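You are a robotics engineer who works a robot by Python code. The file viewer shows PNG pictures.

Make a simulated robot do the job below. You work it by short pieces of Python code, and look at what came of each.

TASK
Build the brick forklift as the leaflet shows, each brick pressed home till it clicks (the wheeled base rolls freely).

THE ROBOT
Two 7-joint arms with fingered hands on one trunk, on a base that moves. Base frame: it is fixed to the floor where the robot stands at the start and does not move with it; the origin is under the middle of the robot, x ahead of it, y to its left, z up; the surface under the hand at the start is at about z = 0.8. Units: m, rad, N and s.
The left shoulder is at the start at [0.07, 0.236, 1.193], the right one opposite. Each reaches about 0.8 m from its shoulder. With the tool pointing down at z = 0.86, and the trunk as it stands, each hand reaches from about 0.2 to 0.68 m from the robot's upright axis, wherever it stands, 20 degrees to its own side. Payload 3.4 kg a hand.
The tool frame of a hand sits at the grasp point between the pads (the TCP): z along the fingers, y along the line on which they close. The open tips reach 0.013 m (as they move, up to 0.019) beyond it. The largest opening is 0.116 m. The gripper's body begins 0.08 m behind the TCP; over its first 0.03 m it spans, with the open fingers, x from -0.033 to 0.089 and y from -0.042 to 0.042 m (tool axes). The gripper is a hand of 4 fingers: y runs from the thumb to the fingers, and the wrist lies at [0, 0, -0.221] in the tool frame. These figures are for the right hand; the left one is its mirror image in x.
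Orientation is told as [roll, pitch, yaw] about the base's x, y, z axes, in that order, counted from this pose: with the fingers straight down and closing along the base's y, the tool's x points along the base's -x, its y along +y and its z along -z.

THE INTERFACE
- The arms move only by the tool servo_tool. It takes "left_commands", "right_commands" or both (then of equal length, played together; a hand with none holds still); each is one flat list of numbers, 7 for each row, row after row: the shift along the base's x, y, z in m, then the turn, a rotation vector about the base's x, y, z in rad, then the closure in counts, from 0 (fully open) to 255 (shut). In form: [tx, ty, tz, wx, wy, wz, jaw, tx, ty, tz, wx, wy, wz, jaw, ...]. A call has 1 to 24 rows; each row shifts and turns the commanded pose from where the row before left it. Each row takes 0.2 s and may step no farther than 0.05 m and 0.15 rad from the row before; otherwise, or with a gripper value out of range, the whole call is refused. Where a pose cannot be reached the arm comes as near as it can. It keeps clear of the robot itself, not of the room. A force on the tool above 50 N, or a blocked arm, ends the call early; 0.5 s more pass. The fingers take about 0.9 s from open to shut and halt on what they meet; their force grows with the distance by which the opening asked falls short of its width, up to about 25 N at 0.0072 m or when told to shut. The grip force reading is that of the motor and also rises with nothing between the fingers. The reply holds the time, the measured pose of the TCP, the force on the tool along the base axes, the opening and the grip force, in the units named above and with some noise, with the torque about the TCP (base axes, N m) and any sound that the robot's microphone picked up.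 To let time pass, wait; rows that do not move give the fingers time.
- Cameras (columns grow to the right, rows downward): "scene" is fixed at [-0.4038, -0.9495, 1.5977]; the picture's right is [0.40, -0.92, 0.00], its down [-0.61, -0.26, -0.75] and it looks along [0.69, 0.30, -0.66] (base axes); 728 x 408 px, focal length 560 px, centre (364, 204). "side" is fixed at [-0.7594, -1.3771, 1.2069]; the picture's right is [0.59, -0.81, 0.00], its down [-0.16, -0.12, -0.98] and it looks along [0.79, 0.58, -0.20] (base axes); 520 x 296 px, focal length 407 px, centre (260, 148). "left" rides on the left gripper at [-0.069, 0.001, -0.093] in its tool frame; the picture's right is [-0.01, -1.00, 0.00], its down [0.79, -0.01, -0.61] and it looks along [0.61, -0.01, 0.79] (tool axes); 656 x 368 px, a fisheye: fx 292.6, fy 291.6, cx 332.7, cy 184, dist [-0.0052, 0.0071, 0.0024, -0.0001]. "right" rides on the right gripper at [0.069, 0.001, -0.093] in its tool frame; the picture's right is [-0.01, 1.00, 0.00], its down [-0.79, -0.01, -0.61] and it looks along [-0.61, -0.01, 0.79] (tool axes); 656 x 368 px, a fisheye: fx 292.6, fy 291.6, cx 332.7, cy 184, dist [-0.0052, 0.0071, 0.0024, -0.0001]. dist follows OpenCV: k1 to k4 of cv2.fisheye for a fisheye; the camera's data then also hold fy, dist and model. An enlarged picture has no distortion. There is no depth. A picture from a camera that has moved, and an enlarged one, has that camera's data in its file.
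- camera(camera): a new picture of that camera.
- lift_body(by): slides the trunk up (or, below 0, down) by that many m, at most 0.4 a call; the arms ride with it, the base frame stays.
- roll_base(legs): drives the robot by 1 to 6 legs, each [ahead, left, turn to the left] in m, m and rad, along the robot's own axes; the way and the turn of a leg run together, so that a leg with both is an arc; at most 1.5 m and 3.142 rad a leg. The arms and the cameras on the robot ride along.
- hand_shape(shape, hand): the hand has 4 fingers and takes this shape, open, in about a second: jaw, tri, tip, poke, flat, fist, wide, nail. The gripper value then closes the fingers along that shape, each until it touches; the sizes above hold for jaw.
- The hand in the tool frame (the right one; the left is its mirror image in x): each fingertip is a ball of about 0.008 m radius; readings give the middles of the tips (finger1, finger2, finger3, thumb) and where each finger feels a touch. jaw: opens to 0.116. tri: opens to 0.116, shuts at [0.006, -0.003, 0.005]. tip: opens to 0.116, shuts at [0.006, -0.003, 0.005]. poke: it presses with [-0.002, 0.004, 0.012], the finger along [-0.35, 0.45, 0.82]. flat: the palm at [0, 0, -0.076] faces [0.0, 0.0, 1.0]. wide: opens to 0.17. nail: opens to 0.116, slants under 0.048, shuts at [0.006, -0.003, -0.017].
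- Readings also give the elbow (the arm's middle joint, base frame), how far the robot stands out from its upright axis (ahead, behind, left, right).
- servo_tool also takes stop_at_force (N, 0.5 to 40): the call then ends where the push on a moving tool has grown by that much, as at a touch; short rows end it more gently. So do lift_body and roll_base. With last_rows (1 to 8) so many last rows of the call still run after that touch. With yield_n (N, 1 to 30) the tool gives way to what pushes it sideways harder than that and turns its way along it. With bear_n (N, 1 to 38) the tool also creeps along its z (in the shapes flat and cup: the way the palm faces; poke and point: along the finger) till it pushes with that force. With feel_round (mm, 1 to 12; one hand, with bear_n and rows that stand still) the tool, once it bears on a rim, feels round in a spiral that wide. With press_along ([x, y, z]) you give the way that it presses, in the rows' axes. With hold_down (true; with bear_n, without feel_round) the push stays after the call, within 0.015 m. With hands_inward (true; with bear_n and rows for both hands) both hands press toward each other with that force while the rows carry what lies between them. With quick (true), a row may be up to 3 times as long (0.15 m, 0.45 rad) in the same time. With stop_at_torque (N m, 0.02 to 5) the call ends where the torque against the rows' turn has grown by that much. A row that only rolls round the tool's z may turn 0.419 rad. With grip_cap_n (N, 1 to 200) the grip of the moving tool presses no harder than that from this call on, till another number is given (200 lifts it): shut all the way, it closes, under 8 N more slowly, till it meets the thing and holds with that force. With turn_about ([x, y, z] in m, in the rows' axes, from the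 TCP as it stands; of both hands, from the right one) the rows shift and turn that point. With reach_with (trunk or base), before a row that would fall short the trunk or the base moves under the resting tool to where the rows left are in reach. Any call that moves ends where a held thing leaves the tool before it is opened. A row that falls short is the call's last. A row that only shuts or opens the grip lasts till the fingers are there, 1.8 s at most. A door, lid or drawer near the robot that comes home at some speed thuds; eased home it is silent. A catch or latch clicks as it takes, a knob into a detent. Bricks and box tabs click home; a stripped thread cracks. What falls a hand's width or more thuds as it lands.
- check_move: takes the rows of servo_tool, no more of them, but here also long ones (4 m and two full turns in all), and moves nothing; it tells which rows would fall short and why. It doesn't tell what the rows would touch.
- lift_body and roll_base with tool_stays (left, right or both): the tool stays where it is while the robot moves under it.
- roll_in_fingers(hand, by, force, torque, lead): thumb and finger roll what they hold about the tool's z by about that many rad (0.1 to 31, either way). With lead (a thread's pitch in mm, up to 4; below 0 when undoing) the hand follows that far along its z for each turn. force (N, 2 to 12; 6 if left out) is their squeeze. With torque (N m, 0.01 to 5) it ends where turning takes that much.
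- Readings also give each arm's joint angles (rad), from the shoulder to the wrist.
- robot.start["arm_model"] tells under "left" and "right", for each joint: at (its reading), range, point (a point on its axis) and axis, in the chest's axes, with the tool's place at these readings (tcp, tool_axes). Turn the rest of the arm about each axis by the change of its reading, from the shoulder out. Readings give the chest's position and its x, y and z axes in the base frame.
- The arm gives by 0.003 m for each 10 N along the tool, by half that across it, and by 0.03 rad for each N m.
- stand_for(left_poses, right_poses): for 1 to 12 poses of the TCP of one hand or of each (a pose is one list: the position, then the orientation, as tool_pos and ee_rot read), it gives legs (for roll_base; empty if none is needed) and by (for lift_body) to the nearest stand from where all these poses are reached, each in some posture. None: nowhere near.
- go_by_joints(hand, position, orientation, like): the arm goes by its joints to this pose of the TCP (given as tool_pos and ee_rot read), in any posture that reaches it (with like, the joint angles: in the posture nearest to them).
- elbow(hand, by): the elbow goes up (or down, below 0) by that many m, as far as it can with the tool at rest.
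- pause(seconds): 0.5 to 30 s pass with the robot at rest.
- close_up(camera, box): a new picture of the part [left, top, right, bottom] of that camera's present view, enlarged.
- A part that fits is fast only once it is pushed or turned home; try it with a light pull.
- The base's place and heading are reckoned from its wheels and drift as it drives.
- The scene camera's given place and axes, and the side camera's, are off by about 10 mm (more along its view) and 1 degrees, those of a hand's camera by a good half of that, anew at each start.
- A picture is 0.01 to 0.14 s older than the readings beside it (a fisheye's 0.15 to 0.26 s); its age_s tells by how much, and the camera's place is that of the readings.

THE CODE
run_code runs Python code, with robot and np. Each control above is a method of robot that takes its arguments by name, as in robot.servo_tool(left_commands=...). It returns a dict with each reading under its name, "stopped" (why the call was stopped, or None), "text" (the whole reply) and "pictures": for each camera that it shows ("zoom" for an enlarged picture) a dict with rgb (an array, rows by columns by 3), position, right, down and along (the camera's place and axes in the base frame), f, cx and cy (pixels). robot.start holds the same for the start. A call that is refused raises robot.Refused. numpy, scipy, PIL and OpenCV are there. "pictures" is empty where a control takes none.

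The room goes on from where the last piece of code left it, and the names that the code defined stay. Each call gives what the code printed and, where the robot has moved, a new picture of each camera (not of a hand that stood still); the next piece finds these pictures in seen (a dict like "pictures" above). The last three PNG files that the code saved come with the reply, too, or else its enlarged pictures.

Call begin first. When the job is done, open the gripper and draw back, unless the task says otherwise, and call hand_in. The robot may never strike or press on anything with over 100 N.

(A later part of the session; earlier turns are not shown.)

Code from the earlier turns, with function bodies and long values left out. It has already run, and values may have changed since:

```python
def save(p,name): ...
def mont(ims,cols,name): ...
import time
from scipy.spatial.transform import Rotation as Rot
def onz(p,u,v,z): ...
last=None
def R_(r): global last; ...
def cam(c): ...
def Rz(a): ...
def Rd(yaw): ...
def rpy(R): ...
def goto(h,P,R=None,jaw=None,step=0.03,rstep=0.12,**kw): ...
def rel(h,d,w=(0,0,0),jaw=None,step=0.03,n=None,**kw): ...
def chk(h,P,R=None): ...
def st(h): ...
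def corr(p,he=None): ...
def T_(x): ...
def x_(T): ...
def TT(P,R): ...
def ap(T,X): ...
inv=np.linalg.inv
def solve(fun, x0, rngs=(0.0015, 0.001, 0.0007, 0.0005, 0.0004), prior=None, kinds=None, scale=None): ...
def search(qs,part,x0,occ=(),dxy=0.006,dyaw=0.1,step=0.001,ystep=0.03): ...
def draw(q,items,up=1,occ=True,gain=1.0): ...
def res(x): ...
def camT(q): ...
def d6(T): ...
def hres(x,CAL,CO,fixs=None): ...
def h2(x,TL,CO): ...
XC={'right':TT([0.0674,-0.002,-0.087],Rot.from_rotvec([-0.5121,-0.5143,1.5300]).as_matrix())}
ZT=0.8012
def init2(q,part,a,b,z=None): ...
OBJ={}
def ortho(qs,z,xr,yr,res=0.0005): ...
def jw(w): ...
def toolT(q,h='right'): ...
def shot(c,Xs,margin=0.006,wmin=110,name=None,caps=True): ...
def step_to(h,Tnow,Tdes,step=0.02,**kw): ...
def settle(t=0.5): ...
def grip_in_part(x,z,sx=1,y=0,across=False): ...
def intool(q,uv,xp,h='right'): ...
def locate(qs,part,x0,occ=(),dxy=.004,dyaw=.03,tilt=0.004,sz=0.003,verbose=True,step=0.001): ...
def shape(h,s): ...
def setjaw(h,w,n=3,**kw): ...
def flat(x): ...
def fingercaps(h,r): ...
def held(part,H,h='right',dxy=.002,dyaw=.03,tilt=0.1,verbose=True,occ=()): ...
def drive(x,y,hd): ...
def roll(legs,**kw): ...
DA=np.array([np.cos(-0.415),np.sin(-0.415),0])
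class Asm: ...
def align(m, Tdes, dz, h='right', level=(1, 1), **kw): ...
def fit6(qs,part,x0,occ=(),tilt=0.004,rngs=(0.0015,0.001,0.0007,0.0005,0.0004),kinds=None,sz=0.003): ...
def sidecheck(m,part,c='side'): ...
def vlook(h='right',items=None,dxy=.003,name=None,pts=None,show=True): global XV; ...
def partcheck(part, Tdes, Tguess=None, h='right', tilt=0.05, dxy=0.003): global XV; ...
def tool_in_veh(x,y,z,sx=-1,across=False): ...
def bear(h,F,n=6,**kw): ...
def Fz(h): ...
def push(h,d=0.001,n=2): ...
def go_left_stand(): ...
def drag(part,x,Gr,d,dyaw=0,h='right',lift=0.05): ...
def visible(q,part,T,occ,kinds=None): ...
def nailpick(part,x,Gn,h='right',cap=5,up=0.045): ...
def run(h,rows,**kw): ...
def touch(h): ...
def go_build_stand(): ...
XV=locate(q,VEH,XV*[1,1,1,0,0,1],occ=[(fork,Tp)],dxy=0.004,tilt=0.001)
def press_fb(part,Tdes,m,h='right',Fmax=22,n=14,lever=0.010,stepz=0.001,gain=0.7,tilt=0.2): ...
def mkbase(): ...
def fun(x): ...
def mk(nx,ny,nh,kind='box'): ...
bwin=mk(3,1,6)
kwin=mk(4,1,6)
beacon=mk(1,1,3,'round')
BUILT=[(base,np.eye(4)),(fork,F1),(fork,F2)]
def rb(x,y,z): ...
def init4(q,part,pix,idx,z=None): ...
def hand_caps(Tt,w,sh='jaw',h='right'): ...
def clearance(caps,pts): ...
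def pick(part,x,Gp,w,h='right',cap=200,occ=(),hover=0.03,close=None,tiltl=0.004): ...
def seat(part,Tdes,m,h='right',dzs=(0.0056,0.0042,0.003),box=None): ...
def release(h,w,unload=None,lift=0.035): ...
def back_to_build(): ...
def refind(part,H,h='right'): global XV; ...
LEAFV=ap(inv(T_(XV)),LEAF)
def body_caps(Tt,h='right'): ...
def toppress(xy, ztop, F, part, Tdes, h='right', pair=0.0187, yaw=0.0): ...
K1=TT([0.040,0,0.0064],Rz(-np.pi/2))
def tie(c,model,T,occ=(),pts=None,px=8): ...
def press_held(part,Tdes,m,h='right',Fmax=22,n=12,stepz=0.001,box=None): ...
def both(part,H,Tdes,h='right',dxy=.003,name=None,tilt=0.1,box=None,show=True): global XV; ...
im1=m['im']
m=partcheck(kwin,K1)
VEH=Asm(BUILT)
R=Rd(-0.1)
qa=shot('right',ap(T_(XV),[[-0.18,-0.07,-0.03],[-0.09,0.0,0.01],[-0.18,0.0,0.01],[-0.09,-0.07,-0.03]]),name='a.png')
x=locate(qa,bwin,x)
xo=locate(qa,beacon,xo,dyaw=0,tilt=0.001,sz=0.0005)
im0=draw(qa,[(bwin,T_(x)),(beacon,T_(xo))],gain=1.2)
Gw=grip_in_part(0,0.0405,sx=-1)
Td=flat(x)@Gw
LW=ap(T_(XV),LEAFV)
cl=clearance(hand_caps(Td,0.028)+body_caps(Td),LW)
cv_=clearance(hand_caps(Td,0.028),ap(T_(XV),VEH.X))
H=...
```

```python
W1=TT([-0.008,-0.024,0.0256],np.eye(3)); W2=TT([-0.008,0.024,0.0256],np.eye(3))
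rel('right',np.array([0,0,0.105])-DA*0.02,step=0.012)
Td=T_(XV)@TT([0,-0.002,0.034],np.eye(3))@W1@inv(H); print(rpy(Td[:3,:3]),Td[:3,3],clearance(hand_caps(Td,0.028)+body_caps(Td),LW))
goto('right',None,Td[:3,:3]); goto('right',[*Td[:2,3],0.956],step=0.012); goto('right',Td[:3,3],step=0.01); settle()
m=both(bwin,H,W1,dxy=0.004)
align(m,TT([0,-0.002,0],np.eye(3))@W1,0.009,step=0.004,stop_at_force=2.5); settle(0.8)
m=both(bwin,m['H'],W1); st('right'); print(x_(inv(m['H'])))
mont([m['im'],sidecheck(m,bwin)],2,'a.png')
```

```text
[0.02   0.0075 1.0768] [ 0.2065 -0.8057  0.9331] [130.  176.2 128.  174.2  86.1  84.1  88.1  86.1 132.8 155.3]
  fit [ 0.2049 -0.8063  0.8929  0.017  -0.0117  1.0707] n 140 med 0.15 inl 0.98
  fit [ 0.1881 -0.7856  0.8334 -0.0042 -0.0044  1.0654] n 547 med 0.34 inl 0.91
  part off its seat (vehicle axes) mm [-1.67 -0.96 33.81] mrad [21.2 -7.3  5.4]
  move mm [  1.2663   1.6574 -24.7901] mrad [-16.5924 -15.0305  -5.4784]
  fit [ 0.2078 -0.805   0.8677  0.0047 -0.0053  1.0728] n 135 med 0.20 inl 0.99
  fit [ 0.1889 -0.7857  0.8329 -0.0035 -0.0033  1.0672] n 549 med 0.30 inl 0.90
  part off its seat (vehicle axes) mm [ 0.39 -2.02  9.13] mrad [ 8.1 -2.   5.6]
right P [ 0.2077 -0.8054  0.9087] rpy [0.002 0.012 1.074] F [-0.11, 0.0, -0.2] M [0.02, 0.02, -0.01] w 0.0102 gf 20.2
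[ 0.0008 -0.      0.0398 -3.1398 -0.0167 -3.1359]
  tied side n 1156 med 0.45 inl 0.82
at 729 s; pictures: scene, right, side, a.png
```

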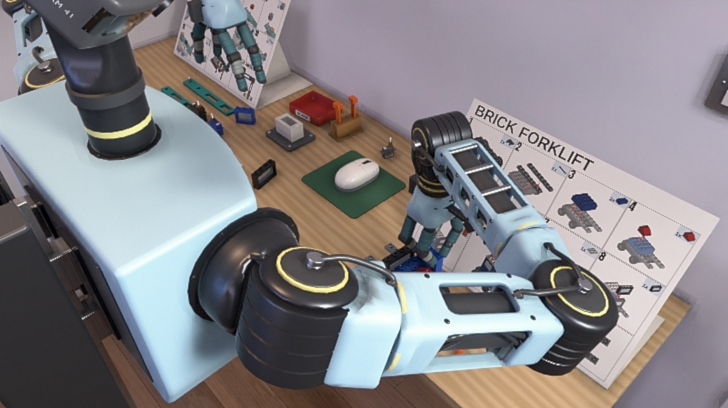

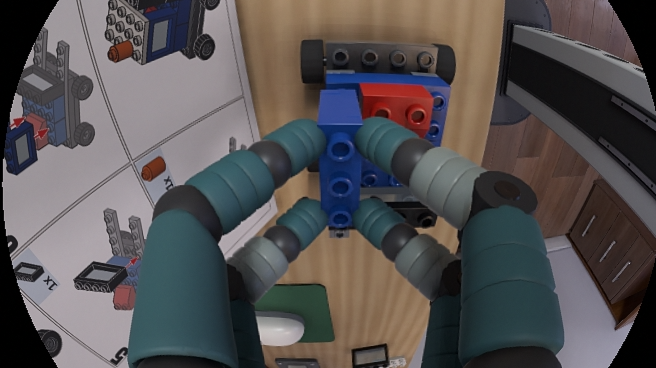

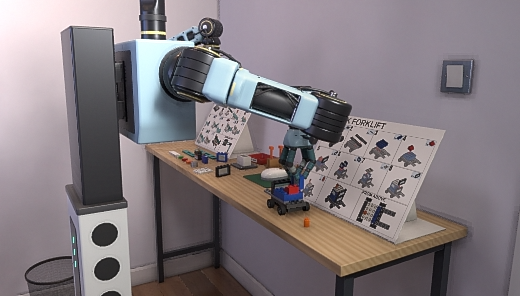

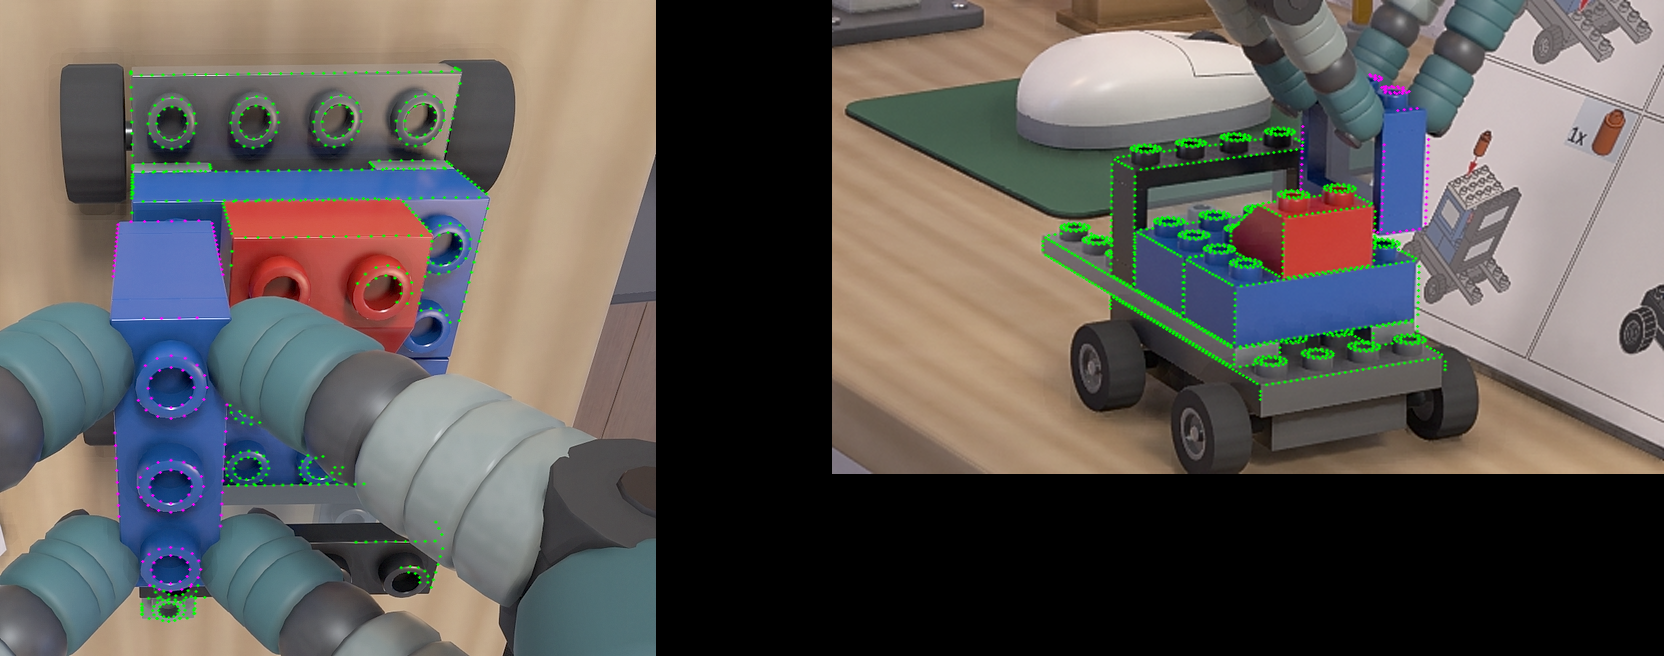

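```python
align(m,TT([0,-0.0008,0],np.eye(3))@W1,0.0075,step=0.002); settle(0.8)
m=both(bwin,m['H'],W1,show=False)
m=seat(bwin,TT([0,-0.00015,0],np.eye(3))@W1,m,dzs=(0.0062,0.0052,0.0042,0.003))
c=False
if np.abs(m['e'][:2]).max()<0.0008: m,c=press_held(bwin,W1,m,Fmax=15)
touch('right')
mont([m['im'],sidecheck(m,bwin)],2,'a.png')
```

```text
move mm [-1.4963  0.4686 -1.6398] mrad [-5.637  -6.1626 -5.6814]
  part off its seat (vehicle axes) mm [-0.5  -0.47  7.89] mrad [ 1.9  4.2 -2.5]
  move mm [-0.0295  0.5935 -1.6938] mrad [-0.0066  0.0041  2.4744]
  part off its seat (vehicle axes) mm [0.13 0.11 6.3 ] mrad [ 2.   4.3 -2.1]
   F [-0.1  0.2 -0.2]
  move mm [ 0.0355 -0.1662 -1.1037] mrad [-0.004  -0.0003  2.0845]
  part off its seat (vehicle axes) mm [ 0.12 -0.32  4.72] mrad [ 1.4  4.1 -2.3]
   F [ 0.1 -0.1  0.1]
  move mm [-0.3362  0.0522 -0.5224] mrad [-0.0051  0.0014  2.3019]
  part off its seat (vehicle axes) mm [ 0.57 -0.64  4.36] mrad [-6.  -1.9  6.8]
   F [ 0.3 -0.3  1.2]
  move mm [-0.8265 -0.1946 -1.3629] mrad [ 0.0482 -0.0012 -6.7555]
  part off its seat (vehicle axes) mm [-0.07  0.19  3.52] mrad [-1.6 -0.2 -2.4]
   F [0.1 0.  1.7]
 F [ 0.5 -0.4  3.4] w 0.0102  part off its seat (vehicle axes) mm [-0.11  0.03  3.36] mrad [-10.9  -0.2  -2.2]
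      tool in part [ 0.0008 -0.0001  0.0396  3.1358 -0.0159 -3.1407] veh [ 0.1875 -0.7859  0.8343 -0.0017 -0.0025  1.0719]
 F [0.  0.  5.7] w 0.0103  part off its seat (vehicle axes) mm [-0.1   0.04  3.13] mrad [-4.9 -1.  -1.6]
      tool in part [ 0.0008 -0.0001  0.0394  3.1414 -0.0163 -3.1414] veh [ 0.1874 -0.7861  0.8343 -0.002  -0.0023  1.0718]
 F [ 0.7 -0.4  6.1] w 0.0103  part off its seat (vehicle axes) mm [-0.12 -0.    3.05] mrad [-11.2  -1.5  -2.1]
      tool in part [ 0.0008 -0.      0.0394  3.1357 -0.0166 -3.1406] veh [ 0.1874 -0.7867  0.8337 -0.0032 -0.0026  1.071 ]
 F [ 0.7 -0.3  8.2] w 0.0103  part off its seat (vehicle axes) mm [-0.1   0.    2.75] mrad [-11.2  -2.7  -1.5]
      tool in part [ 0.0008 -0.      0.0392  3.1361 -0.017  -3.1409] veh [ 0.1874 -0.7868  0.8338 -0.0032 -0.0022  1.0709]
 F [0.4 0.2 7.5] w 0.0103  part off its seat (vehicle axes) mm [-0.27 -0.    1.34] mrad [-3.4  1.4 -1.6]
      tool in part [ 0.0009 -0.      0.0392 -3.1399 -0.0141 -3.1409] veh [ 0.1875 -0.7868  0.8329 -0.0036 -0.0029  1.0702]
 F [0.4 0.2 7.7] w 0.0103  part off its seat (vehicle axes) mm [0.01 0.02 0.52] mrad [-1.6 -2.  -1.3]
      tool in part [ 0.0008 -0.      0.0393 -3.1374 -0.0179 -3.1413] veh [ 0.1876 -0.7857  0.8324 -0.0012 -0.0036  1.0705]
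 F [-0.4  0.   9.9] w 0.0101  part off its seat (vehicle axes) mm [0.13 0.03 0.01] mrad [ 1.9 -5.  -0.9]
      tool in part [ 0.0007  0.      0.0392 -3.1335 -0.0206 -3.1413] veh [ 0.1879 -0.7855  0.8326 -0.0008 -0.0036  1.0702]
 F [ 0.4 -0.  10.7] w 0.0101  part off its seat (vehicle axes) mm [0.1  0.03 0.03] mrad [ 1.7 -4.6 -1.2]
      tool in part [ 0.0007  0.      0.0392 -3.133  -0.02   -3.141 ] veh [ 0.1878 -0.7857  0.8327 -0.0006 -0.0036  1.0702]
 F [ 0.3 -0.5 13. ] w 0.0101  part off its seat (vehicle axes) mm [0.12 0.03 0.01] mrad [ 1.9 -4.9 -1.1]
      tool in part [ 0.0007  0.0001  0.0391 -3.1322 -0.0201 -3.1407] veh [ 0.1876 -0.7861  0.8335 -0.0039 -0.0035  1.0707]
 F [ 0.8 -0.2 15.4] w 0.0101  part off its seat (vehicle axes) mm [0.1  0.01 0.04] mrad [ 1.3 -4.9 -1.7]
      tool in part [ 0.0007  0.0001  0.0389 -3.1319 -0.0201 -3.1399] veh [ 0.1875 -0.7863  0.8335 -0.0035 -0.0036  1.0706]
  touch [[0.0192, 0.0078, 0.0055], [-0.0191, 0.0073, 0.004], [-0.0193, -0.0075, 0.0047], [0.0176, -0.0067, 0.0047]]
  tied side n 1085 med 0.49 inl 0.81
at 750 s; pictures: scene, right, side, a.png
```

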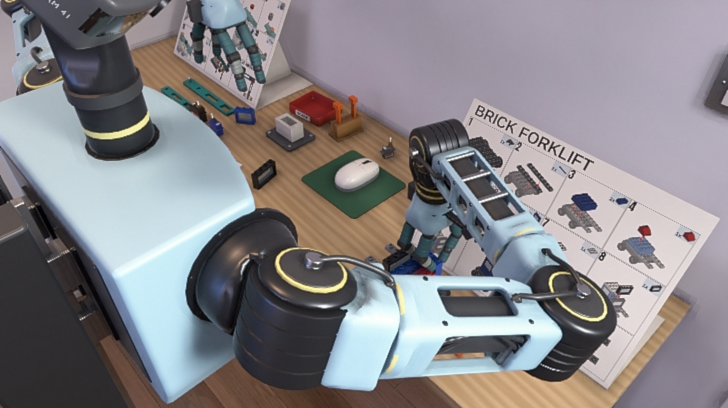

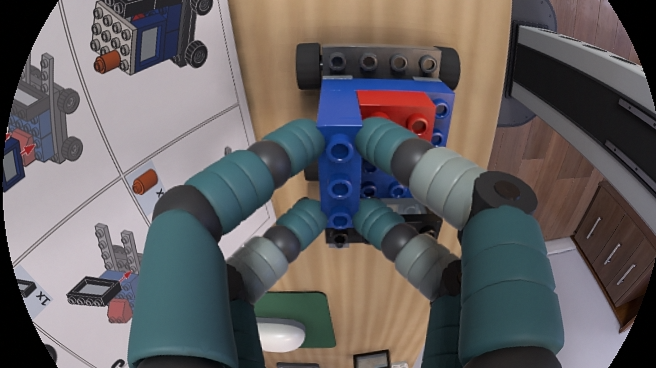

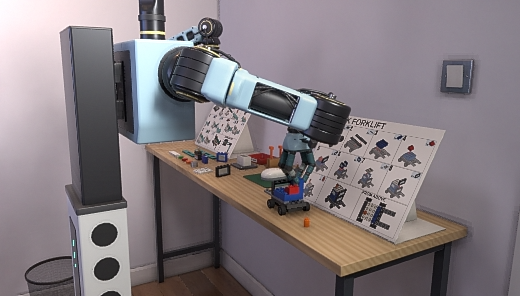

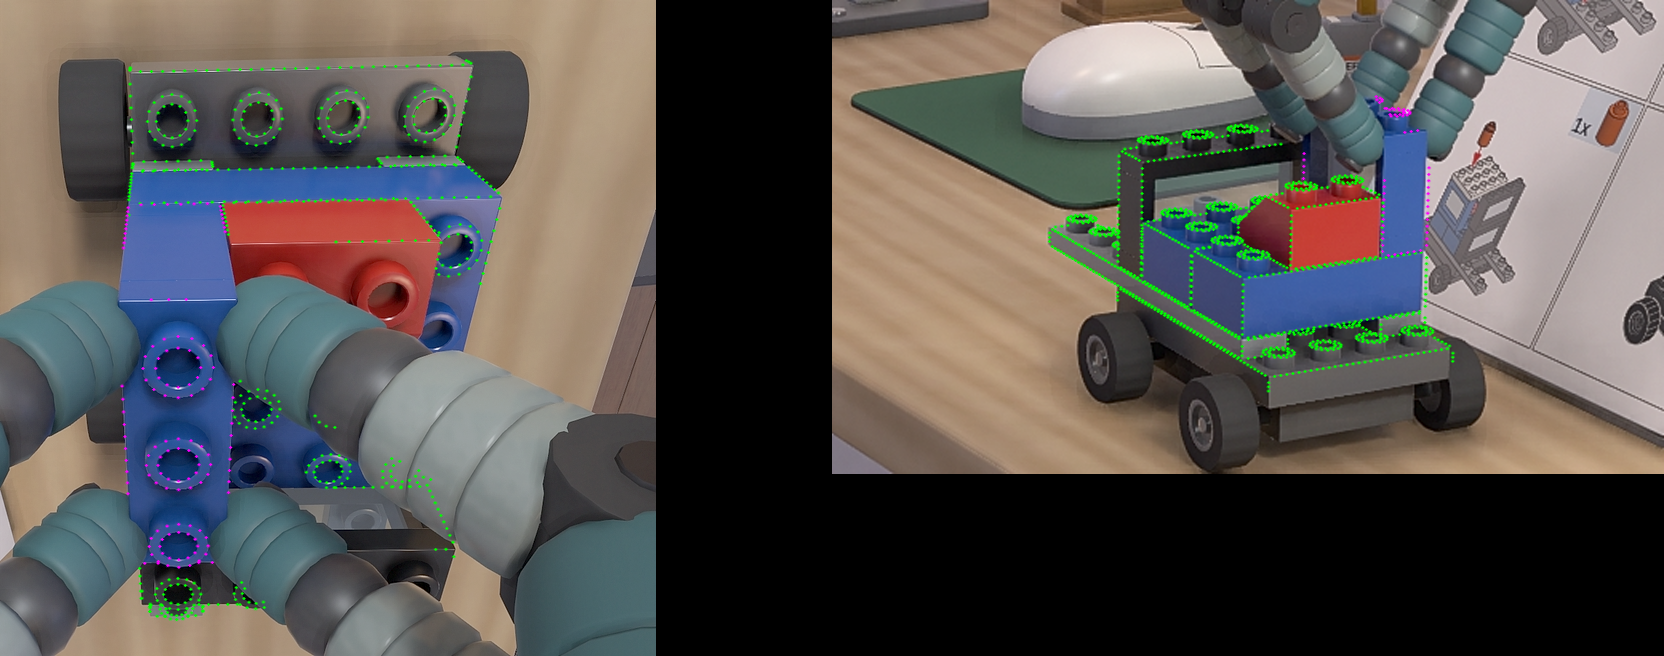

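```python
def _snd(r,w):
    if 'heard' in r.get('text',''): print('  > (%s)'%w,[l for l in r['text'].split('\n') if 'heard' in l])
    return r
def cam(c): return _snd(robot.camera(camera=c),'camera')['pictures'][c]
def zoom(cam_,box,name=None):
    z=_snd(robot.close_up(camera=cam_,box=[int(b) for b in box]),'zoom')['pictures']['zoom']
    if name: save(z,name)
    return z
def settle(t=0.5): return R_(_snd(robot.pause(seconds=t),'pause'))
print(last['text'].split('\n')[0]); settle(1); print(last['text'].split('\n')[0])
m,c=press_held(bwin,W1,m,Fmax=20,n=2)
yv=m['Tv'][:3,1]
for a in (0.015,-0.03,0.015):
    rel('right',[0,0,0],yv*a,n=4); settle(0.8); st('right'); m=both(bwin,m['H'],W1,show=False)
```

```text
t: 749.7
t: 750.7
 F [ 1.3 -0.6 17.4] w 0.0103  part off its seat (vehicle axes) mm [0.04 0.02 0.04] mrad [ 1.7 -3.7 -1.5]
      tool in part [ 0.0007  0.0001  0.0387 -3.1302 -0.0183 -3.14  ] veh [ 0.1876 -0.7861  0.8334 -0.0027 -0.003   1.071 ]
 F [ 0.7 -0.4 17.7] w 0.0103  part off its seat (vehicle axes) mm [0.06 0.01 0.02] mrad [ 1.9 -4.2 -1.5]
      tool in part [ 0.0007 -0.      0.0386 -3.1312 -0.0183 -3.1383] veh [ 0.1876 -0.786   0.8334 -0.0037 -0.0026  1.0696]
right P [ 0.206  -0.8051  0.897 ] rpy [-0.016  0.026  1.07 ] F [0.14, -0.45, 20.47] M [0.16, 0.02, 0.02] w 0.0103 gf 20.1
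  part off its seat (vehicle axes) mm [-0.2   0.03  0.19] mrad [ 1.9 -0.3 -1.6]
right P [ 0.2069 -0.8053  0.8967] rpy [-0.011  0.004  1.069] F [1.17, -0.29, 20.6] M [-0.04, 0.06, 0.09] w 0.0104 gf 20.0
  part off its seat (vehicle axes) mm [ 0.11  0.02 -0.  ] mrad [ 1.9 -4.6 -1.4]
right P [ 0.2068 -0.8054  0.8968] rpy [-0.012  0.011  1.068] F [0.84, -0.19, 17.94] M [0.05, 0.02, 0.02] w 0.0104 gf 20.3
  part off its seat (vehicle axes) mm [0.07 0.02 0.02] mrad [ 1.6 -3.7 -1.9]
at 759 s; pictures: scene, side, 1288_zoom.png, 1292_zoom.png, 1296_zoom.png
```

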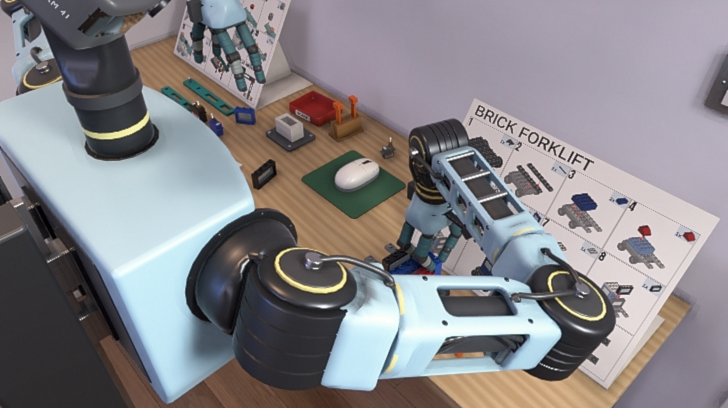

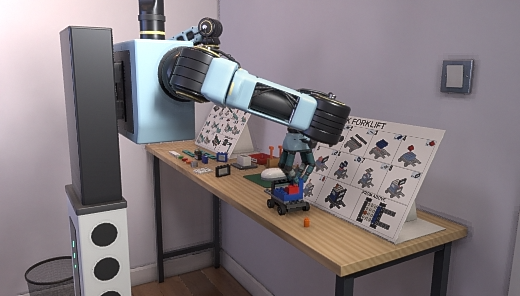

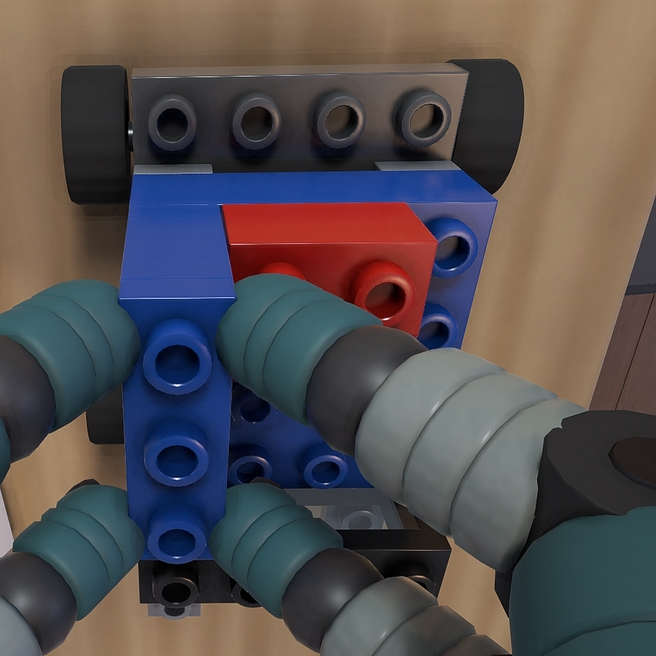

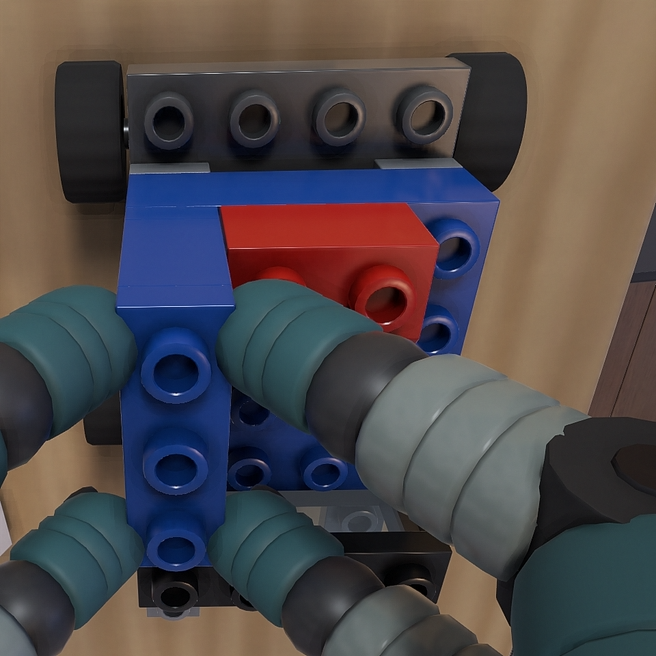

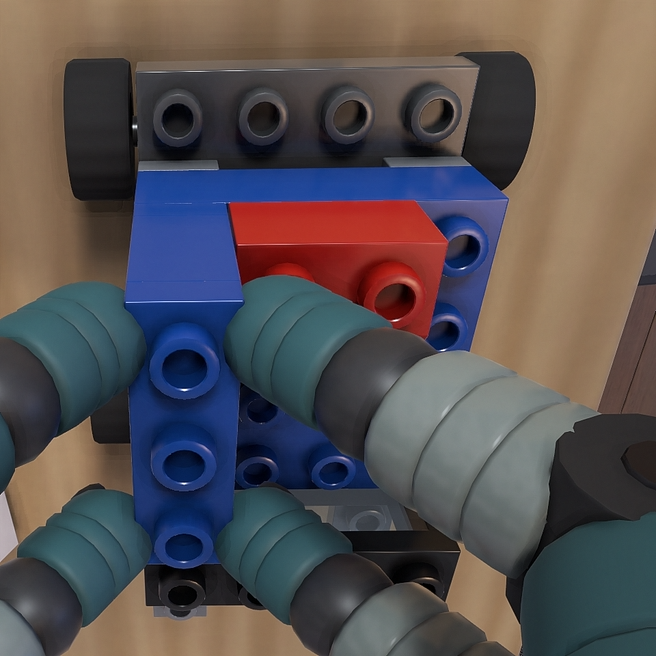

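```python
rel('right',[0,0,0.004],n=4); settle(); st('right')
release('right',0.026); setjaw('right',0.10)
m=partcheck(bwin,W1)
BUILT.append((bwin,W1)); VEH=Asm(BUILT)
def inspect(views,names):
    global XV
    QS=[];XS=[]
    for (x,y,z,dyaw,tilt) in views:
        Td=T_(XV)@tool_in_veh(x,y,z); R=Rz(dyaw)@Td[:3,:3]; R=R@Rot.from_rotvec([0,tilt,0]).as_matrix()
        t=chk('right',Td[:3,3],R).split('\n')[0]
        if not t.startswith('every'): print('skip',t[:100]); continue
        goto('right',Td[:3,3],R); settle(); q,Tv,_=vlook(); QS.append(q); XS.append(XV.copy())
    n=len(BUILT)
    def fun(x):
        out=[]; Ts=[np.eye(4)]+[T@T_(x[6*k:6*k+6]) for k,(p,T) in enumerate(BUILT[1:])]
        for j,q in enumerate(QS):
            T=T_(x[6*(n-1)+6*j:6*(n-1)+6*j+6]); it=[(p,T@A) for (p,_),A in zip(BUILT,Ts)]
            out+=[(q,p,A,it[:k]+it[k+1:]) for k,(p,A) in enumerate(it)]
        return out
    x,i=solve(fun,np.r_[np.zeros(6*(n-1)),np.ravel(XS)],rngs=(0.0006,0.0004),kinds=[0,1,2],prior=lambda x:x[:6*(n-1)]/np.tile([.001,.001,.001,.02,.02,.02],n-1))
    print(i['med'],i['inl'])
    for k in range(n-1):
        Rk=BUILT[k+1][1][:3,:3]; print(names[k],(Rk@x[6*k:6*k+3]*1000).round(2),(Rk@x[6*k+3:6*k+6]*1000).round(1),'sd z %.2f'%(i['sd'][6*k+2]*1000))
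    return QS
t0=time.time()
QS=inspect([(0.0,0.0,0.10,0,0),(0.0,0.015,0.095,-1.5,0),(0.0,-0.005,0.095,-0.9,0.3)],['f1','f2','b1','b2','red','k1','w1']); print(time.time()-t0)
zq=shot('right',ap(T_(XV),[[0.0,-0.016,0.0256],[0.02,-0.016,0.0256]]),wmin=110,name='a.png')
```

```text
right P [ 0.2066 -0.8057  0.8972] rpy [-0.01   0.011  1.068] F [0.6, -0.37, 10.97] M [0.03, 0.0, 0.04] w 0.0103 gf 19.9
  unloaded [ 1.9 -0.5  2.1]
  touch None
  off its seat mm [-0.07 -0.01  0.28] mrad [-6.8 -1.  -1.8] | n 1021 186 inl 0.93 0.96
  fit [ 0.1879 -0.7855  0.834  -0.0049 -0.0042  1.0592] n 1205 med 0.33 inl 0.91
  fit [ 0.1873 -0.7866  0.8325 -0.0025 -0.0019  1.0596] n 1500 med 0.29 inl 0.94
  fit [ 0.1879 -0.7867  0.8323 -0.0066 -0.0032  1.0597] n 1204 med 0.34 inl 0.94
0.20978896038913974 0.9575371549893843
f1 [ 0.03 -0.12 -0.58] [-1.2 17.3 -1.7] sd z 0.32
f2 [-0.06 -0.03 -0.72] [ 4.6 16.3 -1.8] sd z 0.43
b1 [ 0.15 -0.07 -0.09] [-1.1  7.9  0.4] sd z 0.18
b2 [ 0.14 -0.07 -0.66] [ 3.   9.3 -2.4] sd z 0.25
red [ 0.46 -0.06 -0.16] [ 8.7  1.  -1.6] sd z 0.15
k1 [-0.08 -0.18 -0.98] [ 2.2 14.4 -1.3] sd z 0.35
w1 [ 0.23 -0.05 -0.41] [-1.6 11.7 -4.5] sd z 0.21
25.609062671661377
at 776 s; pictures: scene, right, side, a.png
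```

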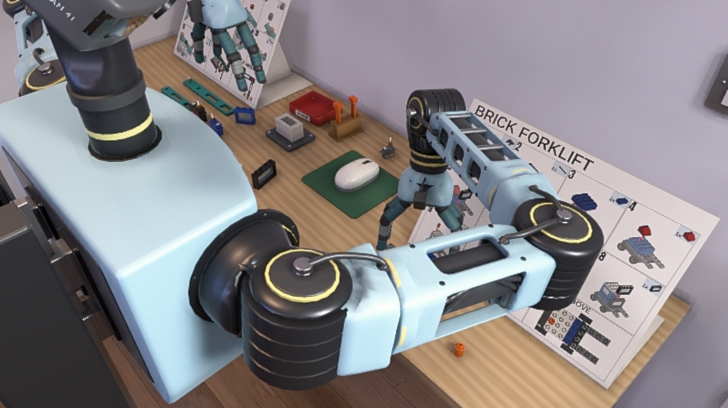

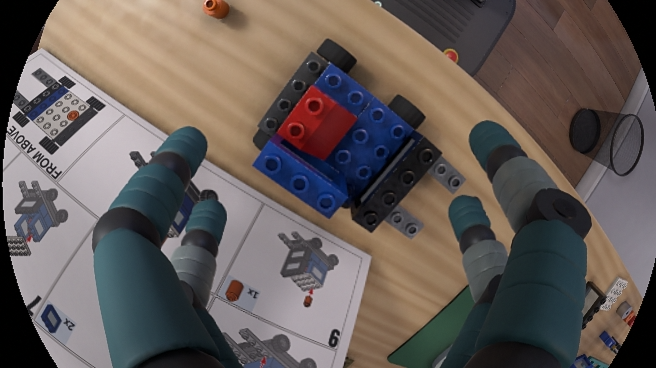

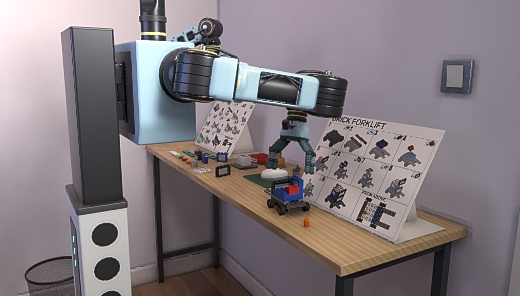

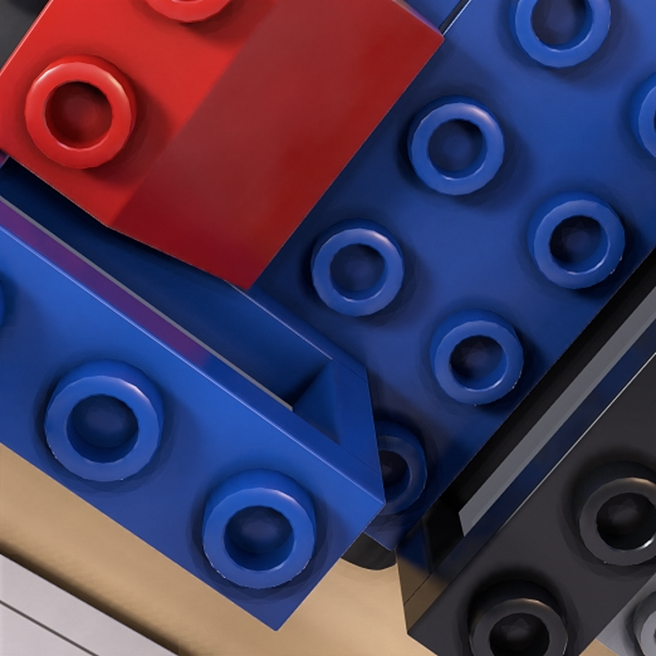

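```python
def sideview_pose(x,y,z,dyaw,tilt):
    Td=T_(XV)@tool_in_veh(x,y,z); return Td[:3,3],Rz(dyaw)@Td[:3,:3]@Rot.from_rotvec([0,-tilt,0]).as_matrix()
for tilt in (0.7,0.85):
  for dy in (-np.pi/2,-1.2):
    P,R=sideview_pose(0.0,0.065,0.04,dy,tilt); print(tilt,dy,P,R[:,2],(TT(P,R)@XC['right'])[:3,3],chk('right',P,R).split('\n')[0][:230])
```

```text
0.7 -1.5707963267948966 [ 0.1309 -0.7549  0.8718] [ 0.5615 -0.3207 -0.7628] [ 0.0361 -0.7039  0.8946] right hand would fall short: row 7, 8 (row 7: joint 5, 7 at its end (1 is at the shoulder); short by 0.004 m and 0.052 rad; another posture of the arm reaches the last pose; with reach_with the robot looks for a place from which t
0.7 -1.2 [ 0.1309 -0.7549  0.8718] [ 0.6396 -0.0955 -0.7628] [ 0.024  -0.7417  0.8946] right hand would fall short: row 7 (row 7: joint 4, 5, 7 at its end (1 is at the shoulder); short by 0.008 m and 0.087 rad; another posture of the arm reaches the last pose; with reach_with the robot looks for a place from which t
0.85 -1.5707963267948966 [ 0.1309 -0.7549  0.8718] [ 0.655  -0.3723 -0.6576] [ 0.0341 -0.7029  0.8783] right hand would fall short: row 8, 9 (row 8: joint 5, 7 at its end (1 is at the shoulder); short by 0.01 m and 0.14 rad; another posture of the arm reaches the last pose; with reach_with the robot looks for a place from which the
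0.85 -1.2 [ 0.1309 -0.7549  0.8718] [ 0.7454 -0.1097 -0.6576] [ 0.0218 -0.7415  0.8783] right hand would fall short: row 7, 8 (row 7: joint 4, 5, 7 at its end (1 is at the shoulder); short by 0.006 m and 0.07 rad; another posture of the arm reaches the last pose; with reach_with the robot looks for a place from which
at 776 s; pictures: scene, side
```

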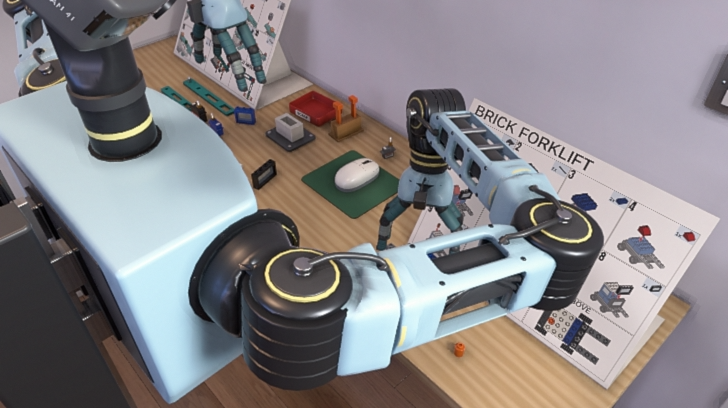

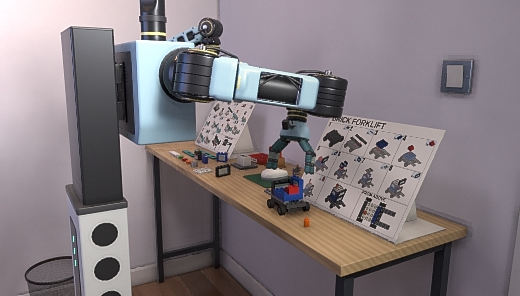

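```python
import inspect as _insp
import importlib
_ins=importlib.import_module('inspect')
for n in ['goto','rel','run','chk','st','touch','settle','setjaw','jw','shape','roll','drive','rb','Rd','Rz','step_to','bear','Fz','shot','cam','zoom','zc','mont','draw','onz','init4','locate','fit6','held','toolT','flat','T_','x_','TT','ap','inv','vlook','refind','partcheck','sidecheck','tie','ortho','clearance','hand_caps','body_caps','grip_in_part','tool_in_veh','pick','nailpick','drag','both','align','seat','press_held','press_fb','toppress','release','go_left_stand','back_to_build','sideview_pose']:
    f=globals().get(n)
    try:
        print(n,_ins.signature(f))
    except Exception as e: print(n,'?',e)
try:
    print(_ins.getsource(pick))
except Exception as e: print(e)
print(OBJ.keys())
print(XV)
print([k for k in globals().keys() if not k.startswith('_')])
```

```text
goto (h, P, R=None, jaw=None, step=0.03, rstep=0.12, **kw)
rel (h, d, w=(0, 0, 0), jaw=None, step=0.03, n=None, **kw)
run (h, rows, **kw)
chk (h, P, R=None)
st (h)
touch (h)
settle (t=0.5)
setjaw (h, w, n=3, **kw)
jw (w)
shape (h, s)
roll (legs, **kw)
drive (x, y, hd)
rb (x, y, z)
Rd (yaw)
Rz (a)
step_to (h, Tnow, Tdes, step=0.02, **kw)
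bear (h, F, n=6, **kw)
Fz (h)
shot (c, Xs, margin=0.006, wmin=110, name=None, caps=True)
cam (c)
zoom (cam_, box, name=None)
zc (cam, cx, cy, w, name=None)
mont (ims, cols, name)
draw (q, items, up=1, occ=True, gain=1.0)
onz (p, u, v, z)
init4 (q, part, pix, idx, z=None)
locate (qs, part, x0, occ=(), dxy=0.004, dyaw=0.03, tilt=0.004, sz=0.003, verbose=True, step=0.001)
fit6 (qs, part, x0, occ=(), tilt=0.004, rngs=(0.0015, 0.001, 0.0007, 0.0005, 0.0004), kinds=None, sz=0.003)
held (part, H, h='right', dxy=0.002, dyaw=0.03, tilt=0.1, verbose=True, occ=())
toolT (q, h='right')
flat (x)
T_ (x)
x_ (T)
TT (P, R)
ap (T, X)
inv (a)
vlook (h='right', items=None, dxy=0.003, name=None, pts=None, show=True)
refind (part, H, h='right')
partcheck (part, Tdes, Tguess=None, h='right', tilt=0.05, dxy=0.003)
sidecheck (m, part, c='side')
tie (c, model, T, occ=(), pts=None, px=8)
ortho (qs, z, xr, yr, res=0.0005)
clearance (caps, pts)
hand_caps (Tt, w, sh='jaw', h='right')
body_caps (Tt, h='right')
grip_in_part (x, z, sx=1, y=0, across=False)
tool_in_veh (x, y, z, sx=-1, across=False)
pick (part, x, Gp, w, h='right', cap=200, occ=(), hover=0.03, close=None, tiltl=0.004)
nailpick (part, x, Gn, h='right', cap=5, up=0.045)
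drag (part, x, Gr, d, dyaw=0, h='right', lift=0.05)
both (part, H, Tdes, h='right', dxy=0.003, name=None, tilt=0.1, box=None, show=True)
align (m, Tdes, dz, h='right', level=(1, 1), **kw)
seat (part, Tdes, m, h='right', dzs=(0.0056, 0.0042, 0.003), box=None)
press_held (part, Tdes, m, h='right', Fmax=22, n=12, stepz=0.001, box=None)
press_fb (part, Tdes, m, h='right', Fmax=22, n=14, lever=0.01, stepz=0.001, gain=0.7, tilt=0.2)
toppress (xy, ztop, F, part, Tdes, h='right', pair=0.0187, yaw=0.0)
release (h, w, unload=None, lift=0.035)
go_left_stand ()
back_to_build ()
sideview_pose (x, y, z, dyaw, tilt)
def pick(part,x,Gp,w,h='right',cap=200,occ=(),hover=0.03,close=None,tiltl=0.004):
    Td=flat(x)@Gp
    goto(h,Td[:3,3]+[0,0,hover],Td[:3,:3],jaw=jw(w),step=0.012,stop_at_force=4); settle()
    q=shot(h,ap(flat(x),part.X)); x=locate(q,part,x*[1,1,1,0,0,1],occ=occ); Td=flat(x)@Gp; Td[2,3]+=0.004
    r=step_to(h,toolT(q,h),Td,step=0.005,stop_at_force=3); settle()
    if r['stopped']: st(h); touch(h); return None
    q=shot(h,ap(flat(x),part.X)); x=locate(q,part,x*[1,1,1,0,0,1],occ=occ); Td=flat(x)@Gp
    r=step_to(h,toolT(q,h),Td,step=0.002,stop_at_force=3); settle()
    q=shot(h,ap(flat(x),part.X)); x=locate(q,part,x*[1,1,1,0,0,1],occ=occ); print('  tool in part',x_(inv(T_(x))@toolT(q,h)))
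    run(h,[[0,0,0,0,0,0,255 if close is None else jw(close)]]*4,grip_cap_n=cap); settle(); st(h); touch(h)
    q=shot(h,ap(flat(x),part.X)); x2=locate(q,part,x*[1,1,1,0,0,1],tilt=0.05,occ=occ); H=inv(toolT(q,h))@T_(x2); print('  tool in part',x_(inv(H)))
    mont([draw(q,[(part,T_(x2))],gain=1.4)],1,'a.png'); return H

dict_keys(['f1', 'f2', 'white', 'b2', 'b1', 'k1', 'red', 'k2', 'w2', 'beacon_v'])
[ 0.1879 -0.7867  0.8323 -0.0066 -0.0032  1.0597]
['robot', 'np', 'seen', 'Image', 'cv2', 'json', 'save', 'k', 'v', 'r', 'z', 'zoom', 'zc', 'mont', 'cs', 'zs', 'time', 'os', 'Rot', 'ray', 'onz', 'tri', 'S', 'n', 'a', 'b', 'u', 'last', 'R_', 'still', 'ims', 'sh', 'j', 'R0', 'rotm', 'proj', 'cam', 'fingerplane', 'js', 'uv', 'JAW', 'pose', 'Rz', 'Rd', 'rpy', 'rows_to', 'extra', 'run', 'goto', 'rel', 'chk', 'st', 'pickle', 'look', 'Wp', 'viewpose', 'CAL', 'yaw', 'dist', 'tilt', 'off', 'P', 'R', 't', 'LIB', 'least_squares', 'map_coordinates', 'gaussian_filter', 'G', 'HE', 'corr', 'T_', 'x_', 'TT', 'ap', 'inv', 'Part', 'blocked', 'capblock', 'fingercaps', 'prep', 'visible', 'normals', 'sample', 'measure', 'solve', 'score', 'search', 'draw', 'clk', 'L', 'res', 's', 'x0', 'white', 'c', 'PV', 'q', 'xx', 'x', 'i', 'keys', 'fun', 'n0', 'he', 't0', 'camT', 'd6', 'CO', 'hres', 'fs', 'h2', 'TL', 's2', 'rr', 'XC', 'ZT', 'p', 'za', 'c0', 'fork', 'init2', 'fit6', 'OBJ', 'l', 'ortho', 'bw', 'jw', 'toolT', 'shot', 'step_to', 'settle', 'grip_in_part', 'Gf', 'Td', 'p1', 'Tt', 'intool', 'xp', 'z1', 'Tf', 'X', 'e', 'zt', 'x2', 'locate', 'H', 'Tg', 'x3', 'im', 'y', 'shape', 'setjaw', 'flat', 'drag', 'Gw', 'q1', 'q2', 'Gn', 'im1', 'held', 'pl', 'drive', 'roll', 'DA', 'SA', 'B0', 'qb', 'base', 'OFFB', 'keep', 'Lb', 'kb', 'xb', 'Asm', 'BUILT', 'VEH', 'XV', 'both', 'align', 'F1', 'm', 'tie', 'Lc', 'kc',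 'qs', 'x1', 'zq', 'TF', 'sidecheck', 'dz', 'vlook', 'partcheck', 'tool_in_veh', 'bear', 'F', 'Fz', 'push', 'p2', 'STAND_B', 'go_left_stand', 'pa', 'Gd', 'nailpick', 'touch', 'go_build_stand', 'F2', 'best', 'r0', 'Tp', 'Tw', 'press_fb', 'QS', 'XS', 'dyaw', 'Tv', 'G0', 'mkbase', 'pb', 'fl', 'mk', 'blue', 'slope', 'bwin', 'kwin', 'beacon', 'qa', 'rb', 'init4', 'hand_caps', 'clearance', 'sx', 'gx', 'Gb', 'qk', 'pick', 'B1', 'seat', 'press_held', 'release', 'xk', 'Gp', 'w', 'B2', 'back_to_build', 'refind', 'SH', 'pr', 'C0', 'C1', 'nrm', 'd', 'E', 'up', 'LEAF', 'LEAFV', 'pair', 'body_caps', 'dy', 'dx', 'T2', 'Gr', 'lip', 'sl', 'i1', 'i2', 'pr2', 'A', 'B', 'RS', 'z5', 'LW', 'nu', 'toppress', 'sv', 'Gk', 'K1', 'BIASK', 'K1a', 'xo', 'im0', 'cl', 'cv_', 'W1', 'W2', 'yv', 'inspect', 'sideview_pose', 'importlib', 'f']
at 776 s; pictures: none, as the robot has not moved
```

```python
qs_=cam('scene'); qr=cam('right'); 
st('right'); print(last['robot x, y, heading'])
q,Tv,_=vlook(name='b.png')
mont([qs_['rgb'],qr['rgb']],2,'a.png')
print(OBJ)
```

```text
right P [ 0.1919 -0.7896  0.9283] rpy [0.002 0.295 0.165] F [0.19, 0.1, -0.15] M [0.0, 0.0, -0.01] w 0.0978 gf 0.0
[-0.1487, -0.5416, -0.42]
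  fit [ 0.1879 -0.7867  0.8323 -0.0069 -0.0031  1.0597] n 1208 med 0.34 inl 0.94
{'f1': array([ 0.4484, -0.3446,  0.8021,  0.0061,  0.0006,  1.513 ]), 'f2': array([ 0.4926, -0.2627,  0.8017, -0.0109,  0.0011,  3.033 ]), 'white': array([ 0.3764, -0.2677,  0.8011, -0.005 , -0.0005, -0.206 ]), 'b2': array([ 0.2199, -0.653 ,  0.8008, -0.    , -0.0006,  1.7956]), 'b1': array([ 0.3019, -0.4297,  0.8015, -0.005 , -0.0011,  1.3024]), 'k1': array([ 0.3717, -0.3769,  0.8016,  0.0022,  0.0006,  2.9778]), 'red': array([ 0.3526, -0.6797,  0.8007, -0.0019, -0.0082, -0.216 ]), 'k2': array([ 0.2837, -0.583 ,  0.7997,  0.0002, -0.0127,  1.2413]), 'w2': array([ 0.1651, -0.9247,  0.801 ,  0.0037, -0.0015, -0.2668]), 'beacon_v': array([[ 0.6495,  0.7604,  0.0029, -0.1341],
       [-0.7603,  0.6495, -0.0027,  0.0206],
       [-0.0039, -0.0005,  1.    , -0.0317],
       [ 0.    ,  0.    ,  0.    ,  1.    ]])}
at 776 s; pictures: a.png
```

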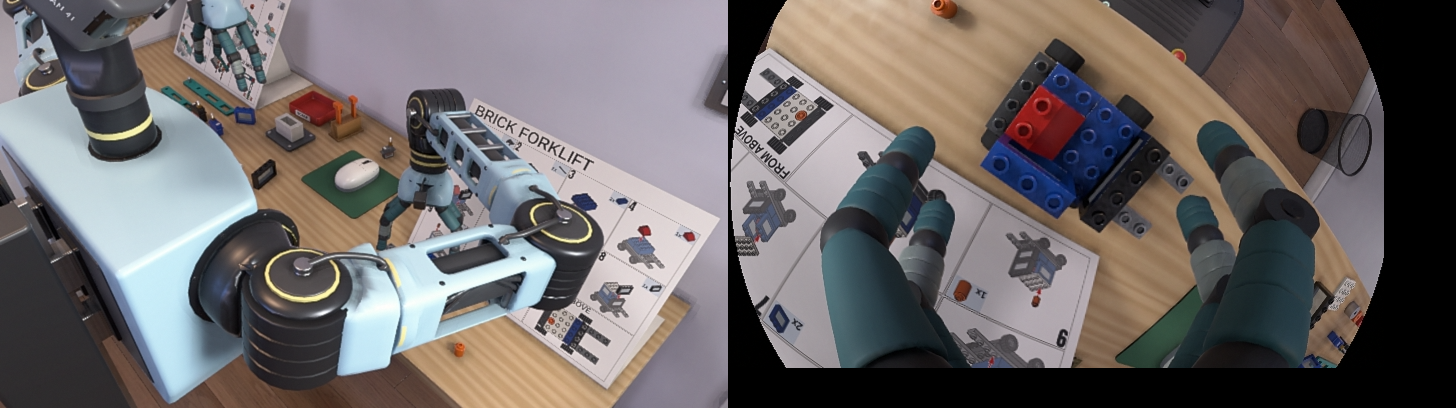

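```python
z1=zoom('right',[0,50,140,190]); z2=zoom('right',[230,200,390,360]); z3=zoom('right',[220,30,470,260]); z4=zoom('right',[0,170,130,368])
mont([z1['rgb'],z2['rgb'],z3['rgb'],z4['rgb']],2,'a.png')
print([z['rgb'].shape for z in (z1,z2,z3,z4)])
import glob; print(sorted(glob.glob('*.png')))
```

```text
[(656, 656, 3), (656, 656, 3), (656, 656, 3), (656, 656, 3)]
['a.png', 'b.png', 'c.png']
at 776 s; pictures: a.png
```

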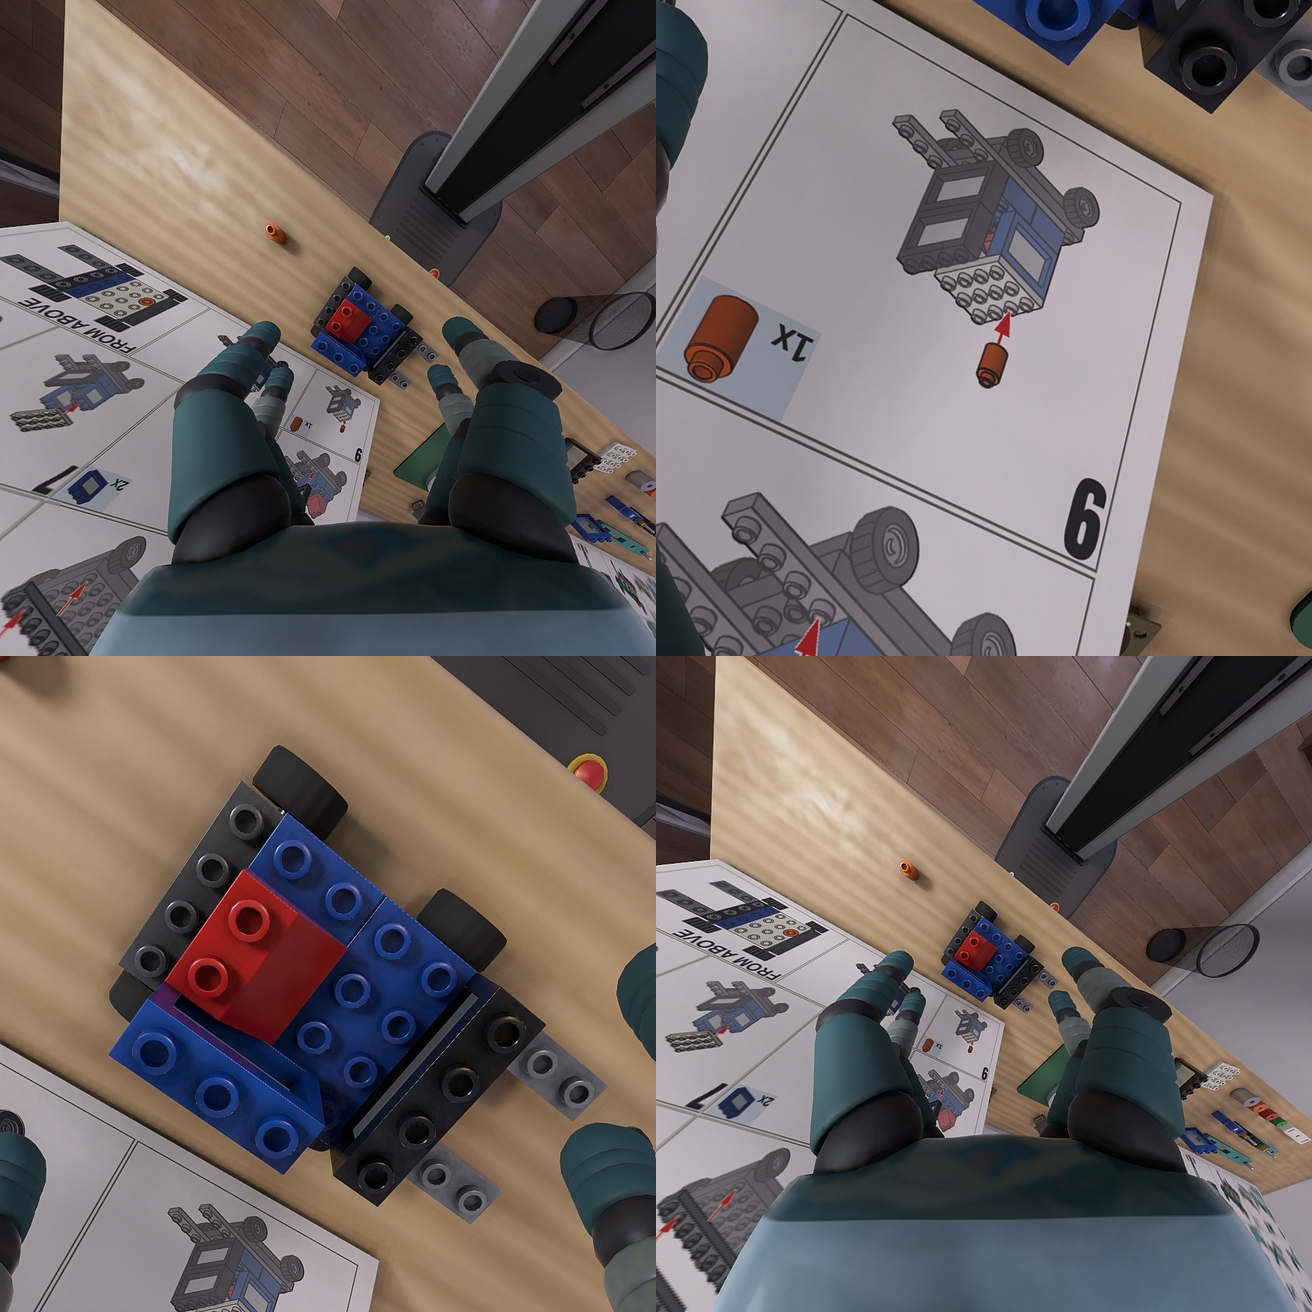

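```python
h='right'
rel(h,[0,0,0.03])
hd=last['robot x, y, heading'][2]
goto(h,rb(0.40,-0.13,0.96),Rd(hd+0.4)); st(h)
go_left_stand(); settle(); st(h)
```

```text
right P [ 0.1647 -0.8238  0.9608] rpy [ 0.     0.    -0.023] F [0.9, 0.0, 0.7] M [0.0, 0.0, -0.04] w 0.0978 gf 0.0
robot [0.0508, -0.0005, -0.001] None 
right P [ 0.4555 -0.1326  0.9601] rpy [0.    0.002 0.396] F [-0.33, -0.32, -0.01] M [0.03, -0.01, -0.02] w 0.0978 gf 0.0
at 783 s; pictures: scene, right, left, side
```

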